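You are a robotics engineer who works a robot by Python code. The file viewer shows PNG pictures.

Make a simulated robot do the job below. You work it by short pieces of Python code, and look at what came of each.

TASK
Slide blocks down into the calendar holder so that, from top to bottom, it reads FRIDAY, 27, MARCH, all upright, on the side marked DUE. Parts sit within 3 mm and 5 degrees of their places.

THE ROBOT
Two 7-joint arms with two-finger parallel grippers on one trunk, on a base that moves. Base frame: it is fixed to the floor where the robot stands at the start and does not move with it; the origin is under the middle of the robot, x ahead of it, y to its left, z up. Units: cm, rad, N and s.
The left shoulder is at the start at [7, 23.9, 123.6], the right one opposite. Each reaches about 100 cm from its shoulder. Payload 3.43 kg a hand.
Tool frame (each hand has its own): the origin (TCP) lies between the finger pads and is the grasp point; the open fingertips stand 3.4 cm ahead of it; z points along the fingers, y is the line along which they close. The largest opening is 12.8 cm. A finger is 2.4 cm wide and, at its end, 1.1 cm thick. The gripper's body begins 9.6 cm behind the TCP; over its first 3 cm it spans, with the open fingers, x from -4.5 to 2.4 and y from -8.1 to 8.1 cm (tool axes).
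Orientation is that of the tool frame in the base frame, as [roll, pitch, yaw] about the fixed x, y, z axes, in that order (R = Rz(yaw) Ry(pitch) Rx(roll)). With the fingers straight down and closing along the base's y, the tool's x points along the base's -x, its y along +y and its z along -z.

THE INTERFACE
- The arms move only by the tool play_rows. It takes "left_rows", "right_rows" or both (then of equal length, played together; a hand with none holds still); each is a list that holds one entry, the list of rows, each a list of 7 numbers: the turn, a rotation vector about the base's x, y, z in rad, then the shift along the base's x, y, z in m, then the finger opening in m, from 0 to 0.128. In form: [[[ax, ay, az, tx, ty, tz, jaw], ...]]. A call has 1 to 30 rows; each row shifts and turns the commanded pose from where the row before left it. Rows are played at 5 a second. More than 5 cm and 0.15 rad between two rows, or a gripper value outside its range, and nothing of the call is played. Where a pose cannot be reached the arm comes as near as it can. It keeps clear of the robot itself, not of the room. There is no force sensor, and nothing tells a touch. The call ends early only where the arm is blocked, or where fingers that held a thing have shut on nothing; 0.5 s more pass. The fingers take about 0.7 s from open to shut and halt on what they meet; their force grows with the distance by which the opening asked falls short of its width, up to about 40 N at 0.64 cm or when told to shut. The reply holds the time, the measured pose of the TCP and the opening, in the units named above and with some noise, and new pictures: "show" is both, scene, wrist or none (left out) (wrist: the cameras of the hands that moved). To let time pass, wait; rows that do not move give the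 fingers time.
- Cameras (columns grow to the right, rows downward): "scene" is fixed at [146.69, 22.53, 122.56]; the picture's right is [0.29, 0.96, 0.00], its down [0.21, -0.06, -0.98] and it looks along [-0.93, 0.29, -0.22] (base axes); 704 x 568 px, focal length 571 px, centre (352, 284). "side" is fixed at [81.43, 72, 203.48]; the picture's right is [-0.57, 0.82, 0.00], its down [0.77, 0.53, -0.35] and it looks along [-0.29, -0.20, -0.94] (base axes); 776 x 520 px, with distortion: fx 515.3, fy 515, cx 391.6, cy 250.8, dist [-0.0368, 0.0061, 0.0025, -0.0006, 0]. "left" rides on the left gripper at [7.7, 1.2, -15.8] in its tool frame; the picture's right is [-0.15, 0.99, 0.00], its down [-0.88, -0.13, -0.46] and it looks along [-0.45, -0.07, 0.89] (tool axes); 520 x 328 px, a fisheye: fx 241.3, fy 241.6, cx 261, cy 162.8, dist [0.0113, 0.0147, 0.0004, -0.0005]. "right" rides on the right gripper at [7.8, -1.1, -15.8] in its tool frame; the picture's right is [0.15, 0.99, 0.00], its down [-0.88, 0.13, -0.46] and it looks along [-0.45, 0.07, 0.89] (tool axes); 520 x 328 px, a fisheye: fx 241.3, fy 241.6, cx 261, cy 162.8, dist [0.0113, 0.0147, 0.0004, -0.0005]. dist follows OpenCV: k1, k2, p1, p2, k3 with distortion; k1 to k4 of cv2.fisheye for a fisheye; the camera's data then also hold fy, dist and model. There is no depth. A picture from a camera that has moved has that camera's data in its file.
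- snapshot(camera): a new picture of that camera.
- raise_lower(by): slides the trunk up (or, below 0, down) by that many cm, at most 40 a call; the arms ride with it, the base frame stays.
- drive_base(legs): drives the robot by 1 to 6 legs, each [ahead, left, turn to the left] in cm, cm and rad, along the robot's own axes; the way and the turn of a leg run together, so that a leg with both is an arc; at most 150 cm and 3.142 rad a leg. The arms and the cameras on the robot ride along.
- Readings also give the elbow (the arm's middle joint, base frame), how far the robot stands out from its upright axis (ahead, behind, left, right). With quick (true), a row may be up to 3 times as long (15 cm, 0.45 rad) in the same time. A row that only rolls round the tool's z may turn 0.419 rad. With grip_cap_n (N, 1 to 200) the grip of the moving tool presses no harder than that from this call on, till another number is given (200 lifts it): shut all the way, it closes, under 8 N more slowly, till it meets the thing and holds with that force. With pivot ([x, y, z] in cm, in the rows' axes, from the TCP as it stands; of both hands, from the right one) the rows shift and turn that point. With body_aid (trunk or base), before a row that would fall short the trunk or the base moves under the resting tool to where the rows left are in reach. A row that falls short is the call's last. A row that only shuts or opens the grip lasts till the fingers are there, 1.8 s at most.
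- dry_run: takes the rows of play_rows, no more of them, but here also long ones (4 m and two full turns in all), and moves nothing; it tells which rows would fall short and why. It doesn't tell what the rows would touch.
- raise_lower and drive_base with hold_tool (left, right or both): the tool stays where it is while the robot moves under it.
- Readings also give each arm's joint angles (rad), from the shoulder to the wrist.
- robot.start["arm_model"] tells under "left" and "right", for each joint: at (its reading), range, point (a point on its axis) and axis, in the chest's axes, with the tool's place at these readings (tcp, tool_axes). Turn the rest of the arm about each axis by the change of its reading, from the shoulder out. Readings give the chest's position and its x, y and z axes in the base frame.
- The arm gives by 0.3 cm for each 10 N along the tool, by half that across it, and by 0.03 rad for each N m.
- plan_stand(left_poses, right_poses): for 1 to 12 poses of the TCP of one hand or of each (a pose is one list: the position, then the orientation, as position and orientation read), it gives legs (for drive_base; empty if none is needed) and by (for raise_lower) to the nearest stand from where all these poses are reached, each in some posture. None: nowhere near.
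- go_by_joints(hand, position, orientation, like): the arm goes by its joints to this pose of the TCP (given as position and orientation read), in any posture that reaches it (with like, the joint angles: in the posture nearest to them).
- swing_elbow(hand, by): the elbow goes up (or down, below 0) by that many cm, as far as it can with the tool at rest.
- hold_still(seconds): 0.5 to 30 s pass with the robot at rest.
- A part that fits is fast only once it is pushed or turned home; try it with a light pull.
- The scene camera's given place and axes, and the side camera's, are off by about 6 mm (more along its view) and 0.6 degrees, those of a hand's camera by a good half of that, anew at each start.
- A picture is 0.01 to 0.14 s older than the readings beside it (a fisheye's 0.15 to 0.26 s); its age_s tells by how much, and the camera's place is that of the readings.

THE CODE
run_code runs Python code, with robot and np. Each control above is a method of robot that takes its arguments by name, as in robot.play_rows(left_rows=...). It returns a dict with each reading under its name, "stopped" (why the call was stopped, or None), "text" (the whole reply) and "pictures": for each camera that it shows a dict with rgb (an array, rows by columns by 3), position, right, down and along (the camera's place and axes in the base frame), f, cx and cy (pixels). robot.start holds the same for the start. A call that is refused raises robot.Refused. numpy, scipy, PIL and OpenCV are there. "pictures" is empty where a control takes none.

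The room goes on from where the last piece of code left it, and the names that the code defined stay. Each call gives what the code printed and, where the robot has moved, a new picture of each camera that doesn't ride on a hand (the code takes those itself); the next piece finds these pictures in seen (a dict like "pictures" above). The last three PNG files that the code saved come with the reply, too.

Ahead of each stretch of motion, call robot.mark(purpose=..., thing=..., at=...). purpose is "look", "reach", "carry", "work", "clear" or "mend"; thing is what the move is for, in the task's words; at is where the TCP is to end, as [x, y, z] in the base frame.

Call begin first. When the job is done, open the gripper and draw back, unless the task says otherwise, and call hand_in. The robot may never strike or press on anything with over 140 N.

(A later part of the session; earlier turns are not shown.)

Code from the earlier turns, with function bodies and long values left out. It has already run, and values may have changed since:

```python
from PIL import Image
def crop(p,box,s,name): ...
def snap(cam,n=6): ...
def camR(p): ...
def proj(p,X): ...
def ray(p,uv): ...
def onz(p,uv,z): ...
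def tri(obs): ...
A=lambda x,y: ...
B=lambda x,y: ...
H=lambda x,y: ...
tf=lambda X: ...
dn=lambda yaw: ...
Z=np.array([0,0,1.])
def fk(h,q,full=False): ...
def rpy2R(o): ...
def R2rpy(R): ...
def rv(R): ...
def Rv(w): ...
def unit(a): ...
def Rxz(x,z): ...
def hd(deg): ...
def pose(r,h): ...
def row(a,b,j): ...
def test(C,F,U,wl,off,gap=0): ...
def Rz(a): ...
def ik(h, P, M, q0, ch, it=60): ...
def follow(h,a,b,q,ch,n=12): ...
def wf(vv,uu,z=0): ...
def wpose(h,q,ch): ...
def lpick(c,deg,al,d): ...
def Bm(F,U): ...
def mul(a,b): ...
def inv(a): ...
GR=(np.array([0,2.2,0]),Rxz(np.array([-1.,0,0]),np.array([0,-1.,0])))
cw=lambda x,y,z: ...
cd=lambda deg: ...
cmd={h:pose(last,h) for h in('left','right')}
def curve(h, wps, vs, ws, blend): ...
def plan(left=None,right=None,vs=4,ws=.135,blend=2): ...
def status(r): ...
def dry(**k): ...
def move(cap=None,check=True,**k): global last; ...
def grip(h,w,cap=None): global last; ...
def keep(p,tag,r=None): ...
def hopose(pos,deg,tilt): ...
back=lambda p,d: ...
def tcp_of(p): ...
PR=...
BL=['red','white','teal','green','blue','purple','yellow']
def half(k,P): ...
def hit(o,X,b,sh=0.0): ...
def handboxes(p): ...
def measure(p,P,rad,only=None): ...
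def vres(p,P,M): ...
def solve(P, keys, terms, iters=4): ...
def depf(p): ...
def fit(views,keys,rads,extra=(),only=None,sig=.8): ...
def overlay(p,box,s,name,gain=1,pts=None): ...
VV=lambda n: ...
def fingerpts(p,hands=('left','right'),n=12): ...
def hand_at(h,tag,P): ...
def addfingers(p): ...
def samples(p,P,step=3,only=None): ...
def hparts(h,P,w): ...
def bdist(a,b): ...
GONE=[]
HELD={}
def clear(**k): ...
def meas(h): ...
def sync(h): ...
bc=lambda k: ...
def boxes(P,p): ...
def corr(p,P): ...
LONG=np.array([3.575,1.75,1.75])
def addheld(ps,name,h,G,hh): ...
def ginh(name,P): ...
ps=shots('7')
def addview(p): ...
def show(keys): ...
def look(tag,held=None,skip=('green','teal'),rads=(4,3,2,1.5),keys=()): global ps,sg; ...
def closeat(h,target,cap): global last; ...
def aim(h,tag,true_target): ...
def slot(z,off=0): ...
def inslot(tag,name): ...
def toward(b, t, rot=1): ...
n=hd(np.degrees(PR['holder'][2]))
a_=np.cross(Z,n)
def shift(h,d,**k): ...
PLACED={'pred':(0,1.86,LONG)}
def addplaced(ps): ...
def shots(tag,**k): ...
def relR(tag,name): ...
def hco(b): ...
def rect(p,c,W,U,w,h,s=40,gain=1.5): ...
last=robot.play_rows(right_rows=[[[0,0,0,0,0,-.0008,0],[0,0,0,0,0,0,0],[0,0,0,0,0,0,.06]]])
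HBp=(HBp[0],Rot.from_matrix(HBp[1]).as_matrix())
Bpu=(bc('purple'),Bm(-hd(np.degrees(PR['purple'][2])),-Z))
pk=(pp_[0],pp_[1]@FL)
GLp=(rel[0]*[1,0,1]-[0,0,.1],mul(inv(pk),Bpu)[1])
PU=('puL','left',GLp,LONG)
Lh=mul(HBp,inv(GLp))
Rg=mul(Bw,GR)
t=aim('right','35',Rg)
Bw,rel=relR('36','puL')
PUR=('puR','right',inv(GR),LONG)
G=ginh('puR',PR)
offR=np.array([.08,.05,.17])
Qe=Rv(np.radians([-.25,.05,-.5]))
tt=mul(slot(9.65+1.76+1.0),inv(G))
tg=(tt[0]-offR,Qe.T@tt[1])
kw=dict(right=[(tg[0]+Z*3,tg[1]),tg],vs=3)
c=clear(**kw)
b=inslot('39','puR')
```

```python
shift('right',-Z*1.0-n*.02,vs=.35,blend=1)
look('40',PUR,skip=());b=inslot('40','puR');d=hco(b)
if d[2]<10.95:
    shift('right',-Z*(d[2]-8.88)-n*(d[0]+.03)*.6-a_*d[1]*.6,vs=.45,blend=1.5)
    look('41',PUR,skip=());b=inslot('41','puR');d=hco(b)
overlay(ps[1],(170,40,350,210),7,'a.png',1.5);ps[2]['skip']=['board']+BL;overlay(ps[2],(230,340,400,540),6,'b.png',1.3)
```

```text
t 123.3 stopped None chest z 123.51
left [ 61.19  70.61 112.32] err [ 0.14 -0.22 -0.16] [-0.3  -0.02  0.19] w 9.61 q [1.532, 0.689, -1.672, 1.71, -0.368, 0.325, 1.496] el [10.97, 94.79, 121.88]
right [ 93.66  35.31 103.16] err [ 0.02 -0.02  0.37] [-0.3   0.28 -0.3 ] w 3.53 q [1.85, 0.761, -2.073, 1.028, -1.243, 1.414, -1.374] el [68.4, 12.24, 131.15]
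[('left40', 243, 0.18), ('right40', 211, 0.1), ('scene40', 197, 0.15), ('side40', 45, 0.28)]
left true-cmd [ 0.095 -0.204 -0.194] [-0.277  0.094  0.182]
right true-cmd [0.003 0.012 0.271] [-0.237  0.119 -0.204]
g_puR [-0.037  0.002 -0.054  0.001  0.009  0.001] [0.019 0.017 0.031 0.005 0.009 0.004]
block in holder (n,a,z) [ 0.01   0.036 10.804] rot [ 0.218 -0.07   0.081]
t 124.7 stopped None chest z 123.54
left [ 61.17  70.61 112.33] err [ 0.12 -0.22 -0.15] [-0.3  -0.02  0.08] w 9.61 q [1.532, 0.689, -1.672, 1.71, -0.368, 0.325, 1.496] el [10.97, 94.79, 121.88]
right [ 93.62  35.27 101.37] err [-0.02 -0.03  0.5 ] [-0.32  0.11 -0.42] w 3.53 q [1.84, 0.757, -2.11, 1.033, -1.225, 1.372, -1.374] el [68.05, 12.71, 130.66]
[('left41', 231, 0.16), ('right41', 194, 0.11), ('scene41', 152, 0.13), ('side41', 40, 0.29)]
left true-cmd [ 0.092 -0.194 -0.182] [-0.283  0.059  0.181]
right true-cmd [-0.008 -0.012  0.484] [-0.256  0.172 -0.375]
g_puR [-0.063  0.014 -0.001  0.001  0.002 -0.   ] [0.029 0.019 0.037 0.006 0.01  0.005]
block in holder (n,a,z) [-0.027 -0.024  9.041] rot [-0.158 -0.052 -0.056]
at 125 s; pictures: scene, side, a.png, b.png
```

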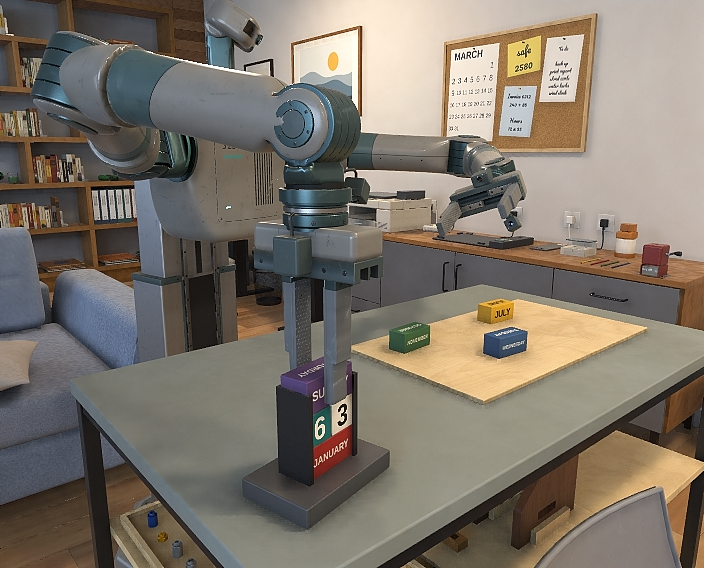

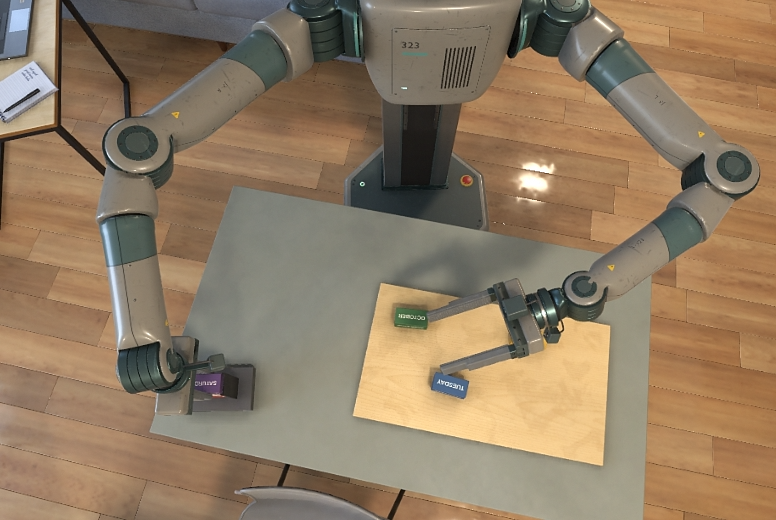

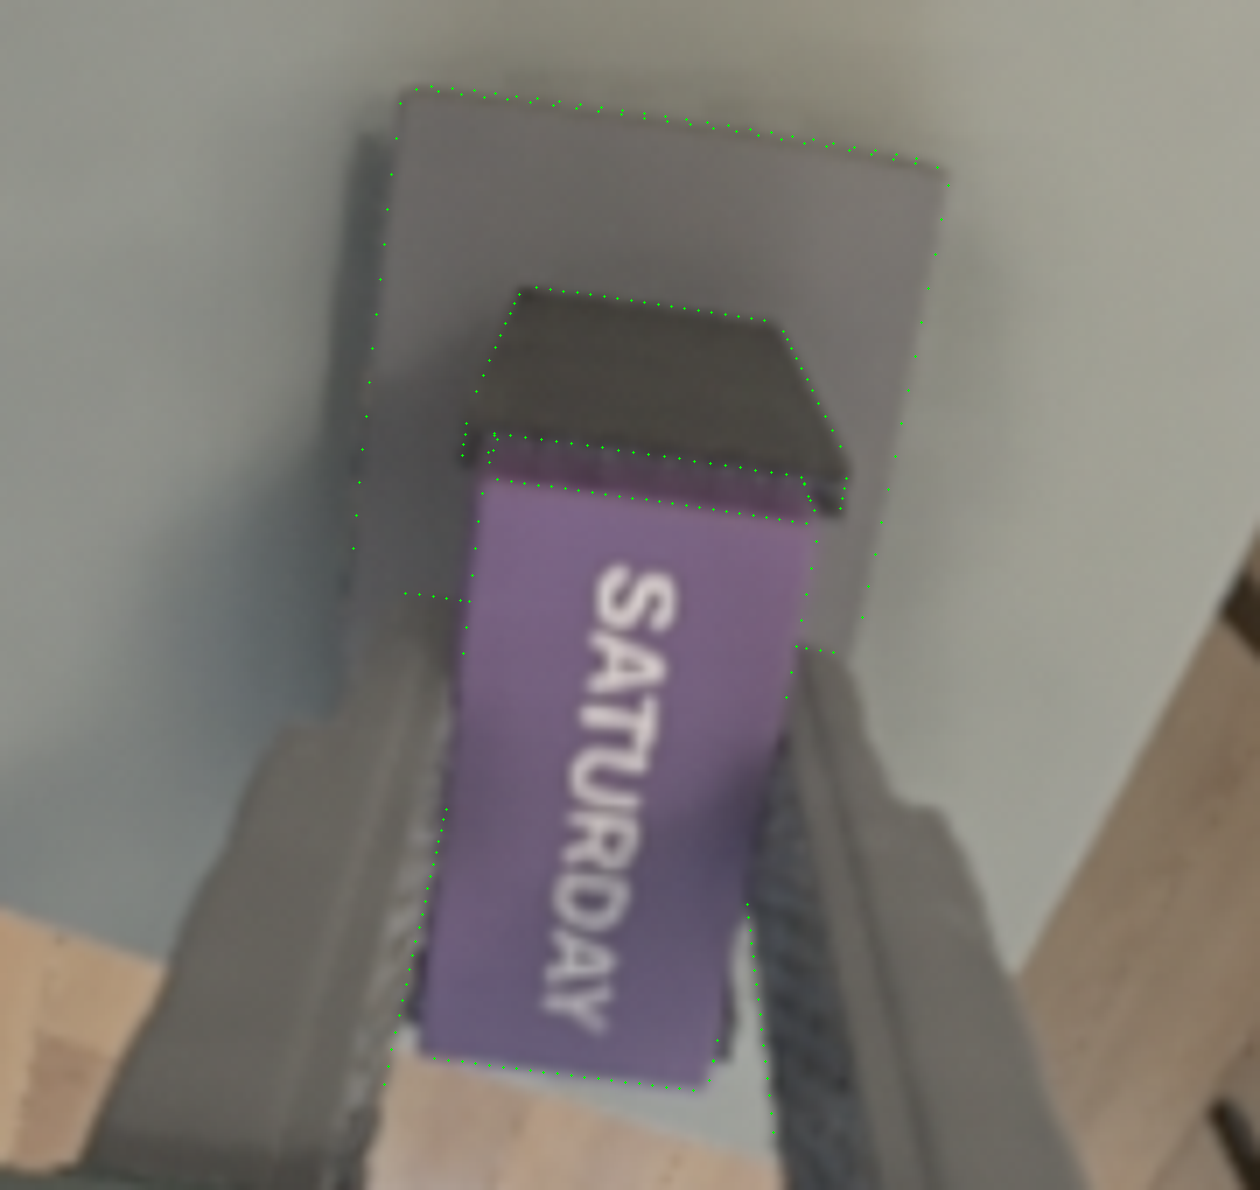

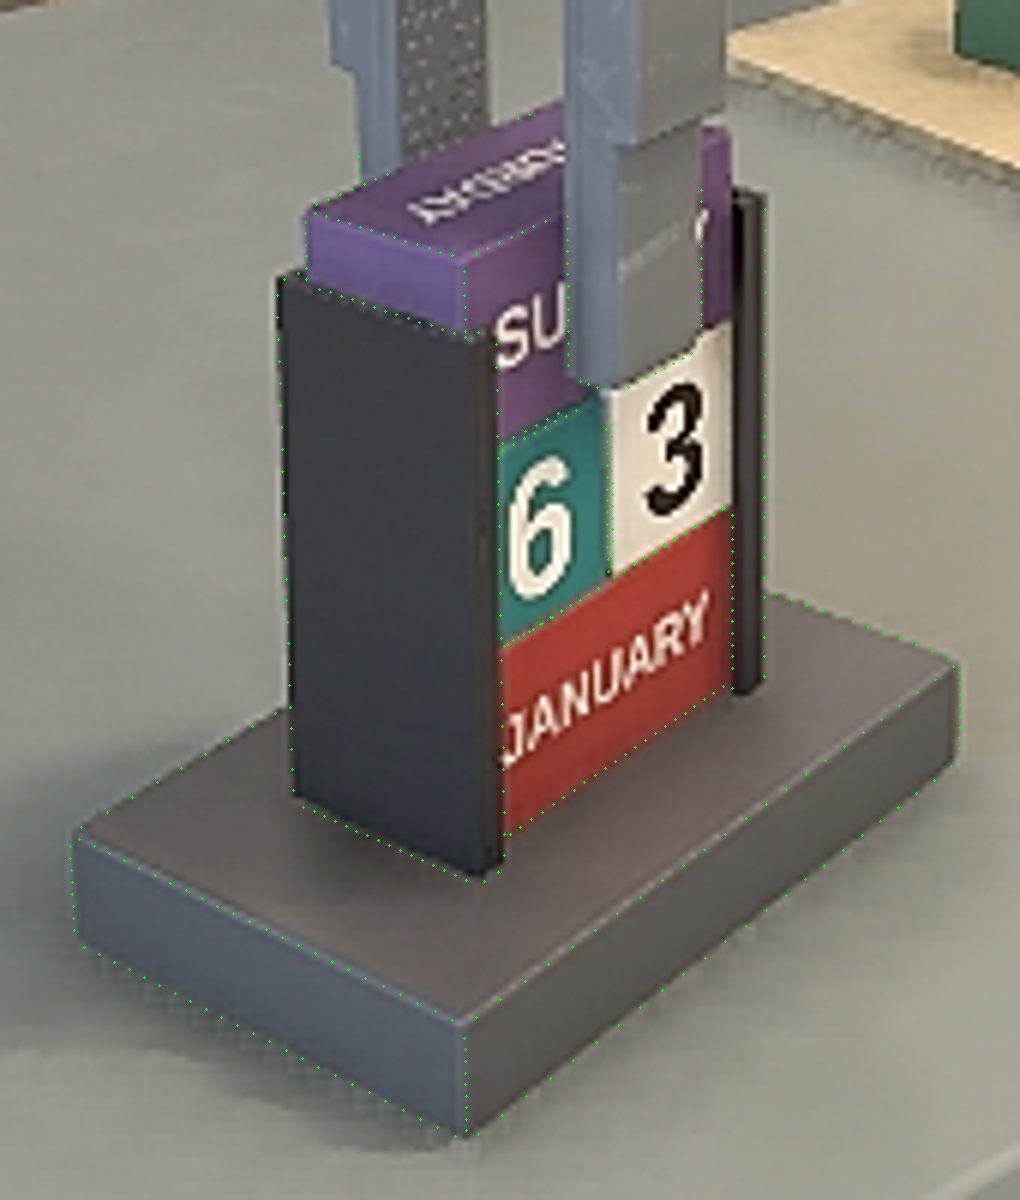

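```python
c0=cmd['right'];end=c0[0]+Z*7-n*23
robot.mark(purpose='clear',thing='FRIDAY block',at=end.tolist())
grip('right',6.5);del HELD['right'];PLACED['ppu']=(0,9.0,LONG)
move(right=[(c0[0]+Z*8,c0[1]),(end,c0[1])],vs=2.8)
look('42',skip=())
ps[2]['skip']=[];ps[3]['skip']=['board']+BL
sg=fit(ps[1:4],['v_right42','s_pred','s_pwh','s_pte','s_ppu'],[2,1.5]);show(['s_pred','s_pwh','s_pte','s_ppu'])
crop(ps[1],(0,0,520,328),2.5,'a.png')
Image.fromarray(rect(ps[1],slot(4)[0]-n*1.78,-a_,Z,13,20,50,1.7)).save('b.png')
overlay(ps[2],(230,280,670,540),3.3,'c.png',1.2)
```

```text
t 125.3 stopped None chest z 123.53
left [ 61.19  70.61 112.31] err [ 0.14 -0.22 -0.17] [-0.3  -0.02  0.19] w 9.61 q [1.532, 0.689, -1.67, 1.71, -0.368, 0.325, 1.496] el [10.93, 94.79, 122.11]
right [ 93.66  35.21 101.11] err [ 0.02 -0.09  0.24] [-0.39  0.21 -0.42] w 6.54 q [1.836, 0.759, -2.112, 1.033, -1.223, 1.37, -1.372] el [68.05, 12.71, 130.66]
t 128.5 stopped None chest z 123.52
left [ 61.21  70.59 112.32] err [ 0.16 -0.24 -0.16] [-0.24  0.01  0.09] w 9.61 q [1.529, 0.688, -1.67, 1.705, -0.368, 0.328, 1.494] el [11.01, 94.81, 121.79]
right [ 75.03  21.79 108.2 ] err [-0.01  0.02  0.33] [-0.16  0.09 -0.42] w 6.54 q [2.227, 1.278, -2.136, 1.925, -1.389, 1.571, -0.965] el [60.3, -9.03, 131.58]
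[('left42', 245, 0.19), ('right42', 336, 0.13), ('scene42', 218, 0.2), ('side42', 119, 0.21)]
left true-cmd [ 0.097 -0.226 -0.165] [-0.289  0.102  0.169]
right true-cmd [0.242 0.19  0.386] [-0.03  -0.182 -0.244]
[('right42', 356, 0.12), ('scene42', 713, 0.13), ('side42', 245, 0.2)]
s_pred [-0.086  0.034  1.899  0.014] [0.043 0.114 0.044 0.018]
s_pwh [-0.083  1.816  5.464  0.017] [0.045 0.057 0.048 0.017]
s_pte [-0.014 -1.696  5.485  0.017] [0.047 0.082 0.052 0.035]
s_ppu [-0.    -0.055  9.04   0.009] [0.024 0.032 0.019 0.009]
at 129 s; pictures: scene, side, a.png, b.png, c.png
```

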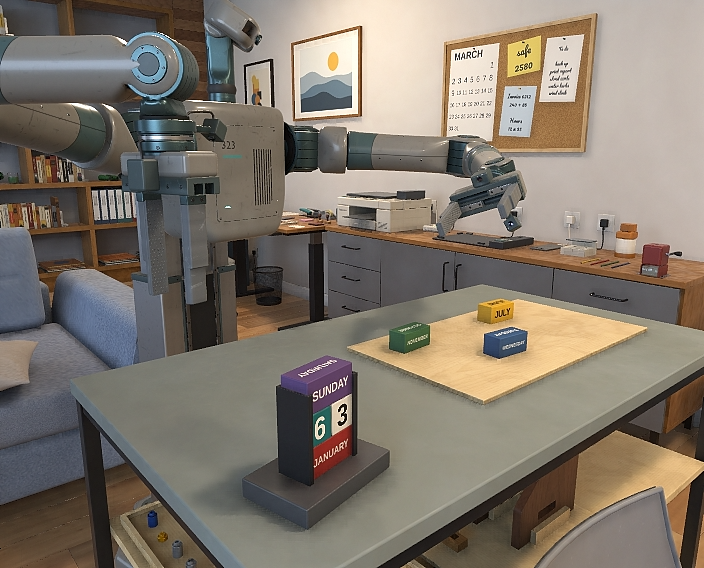

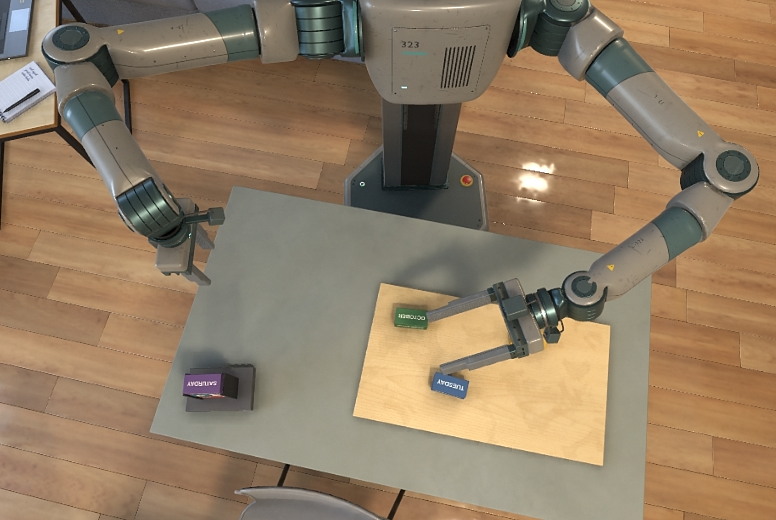

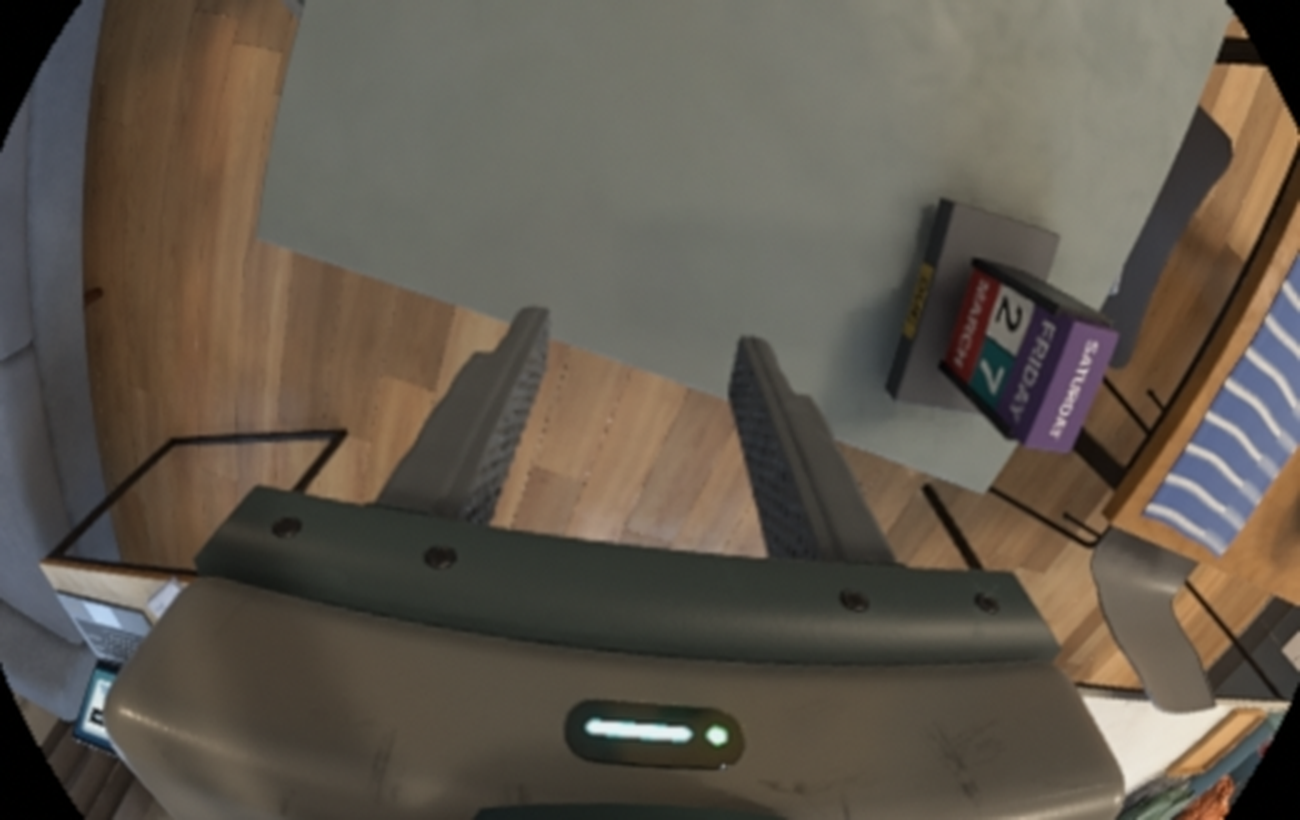

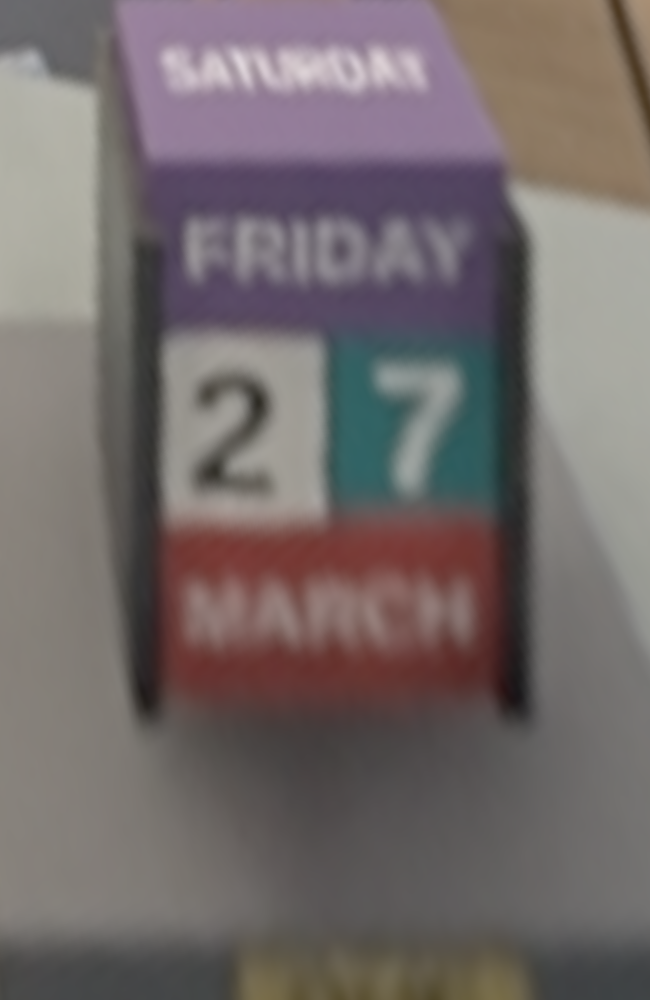

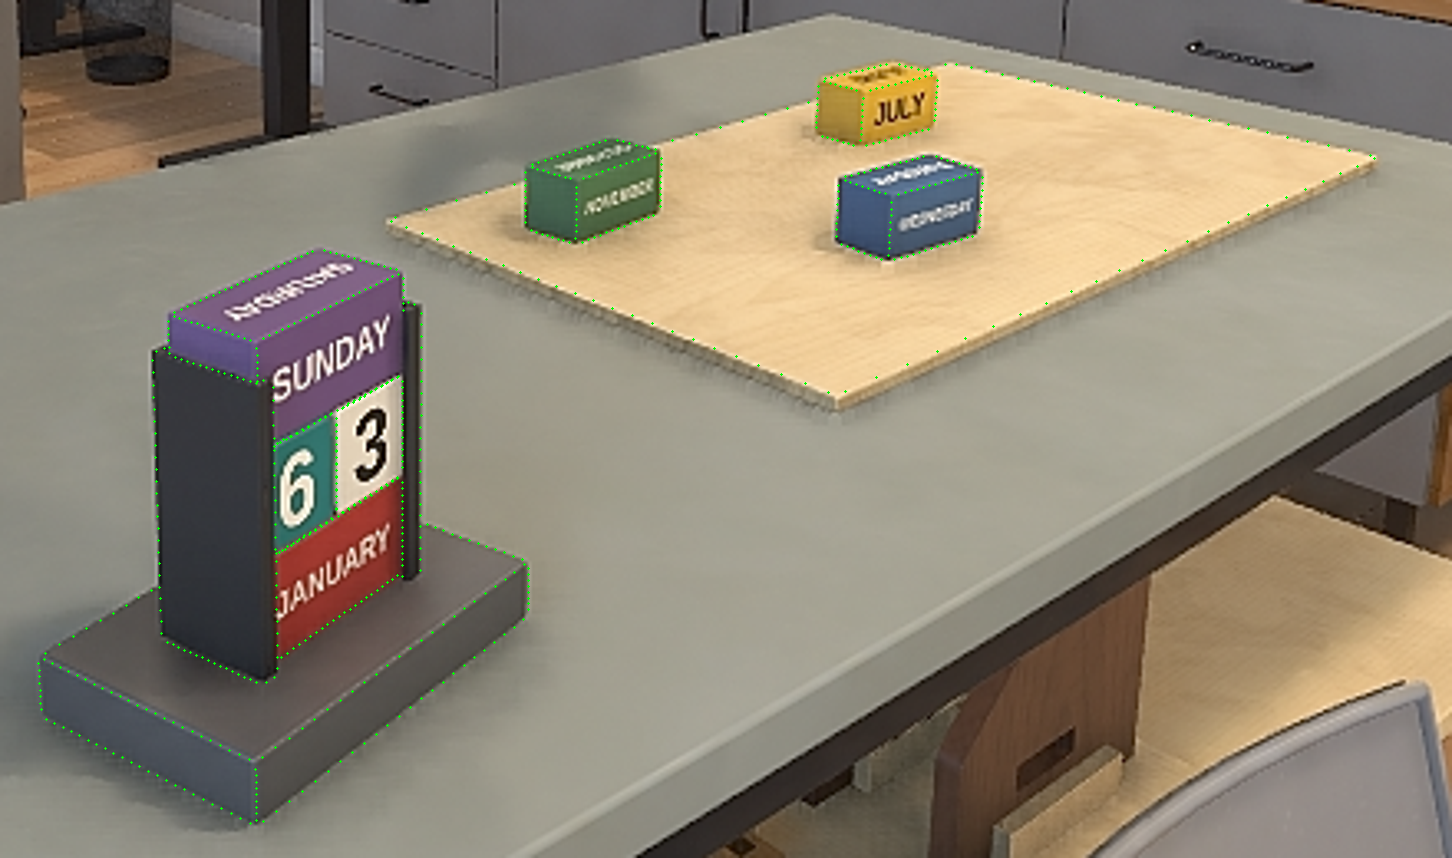

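Request:
hand_in()

```text
Handed in.
```

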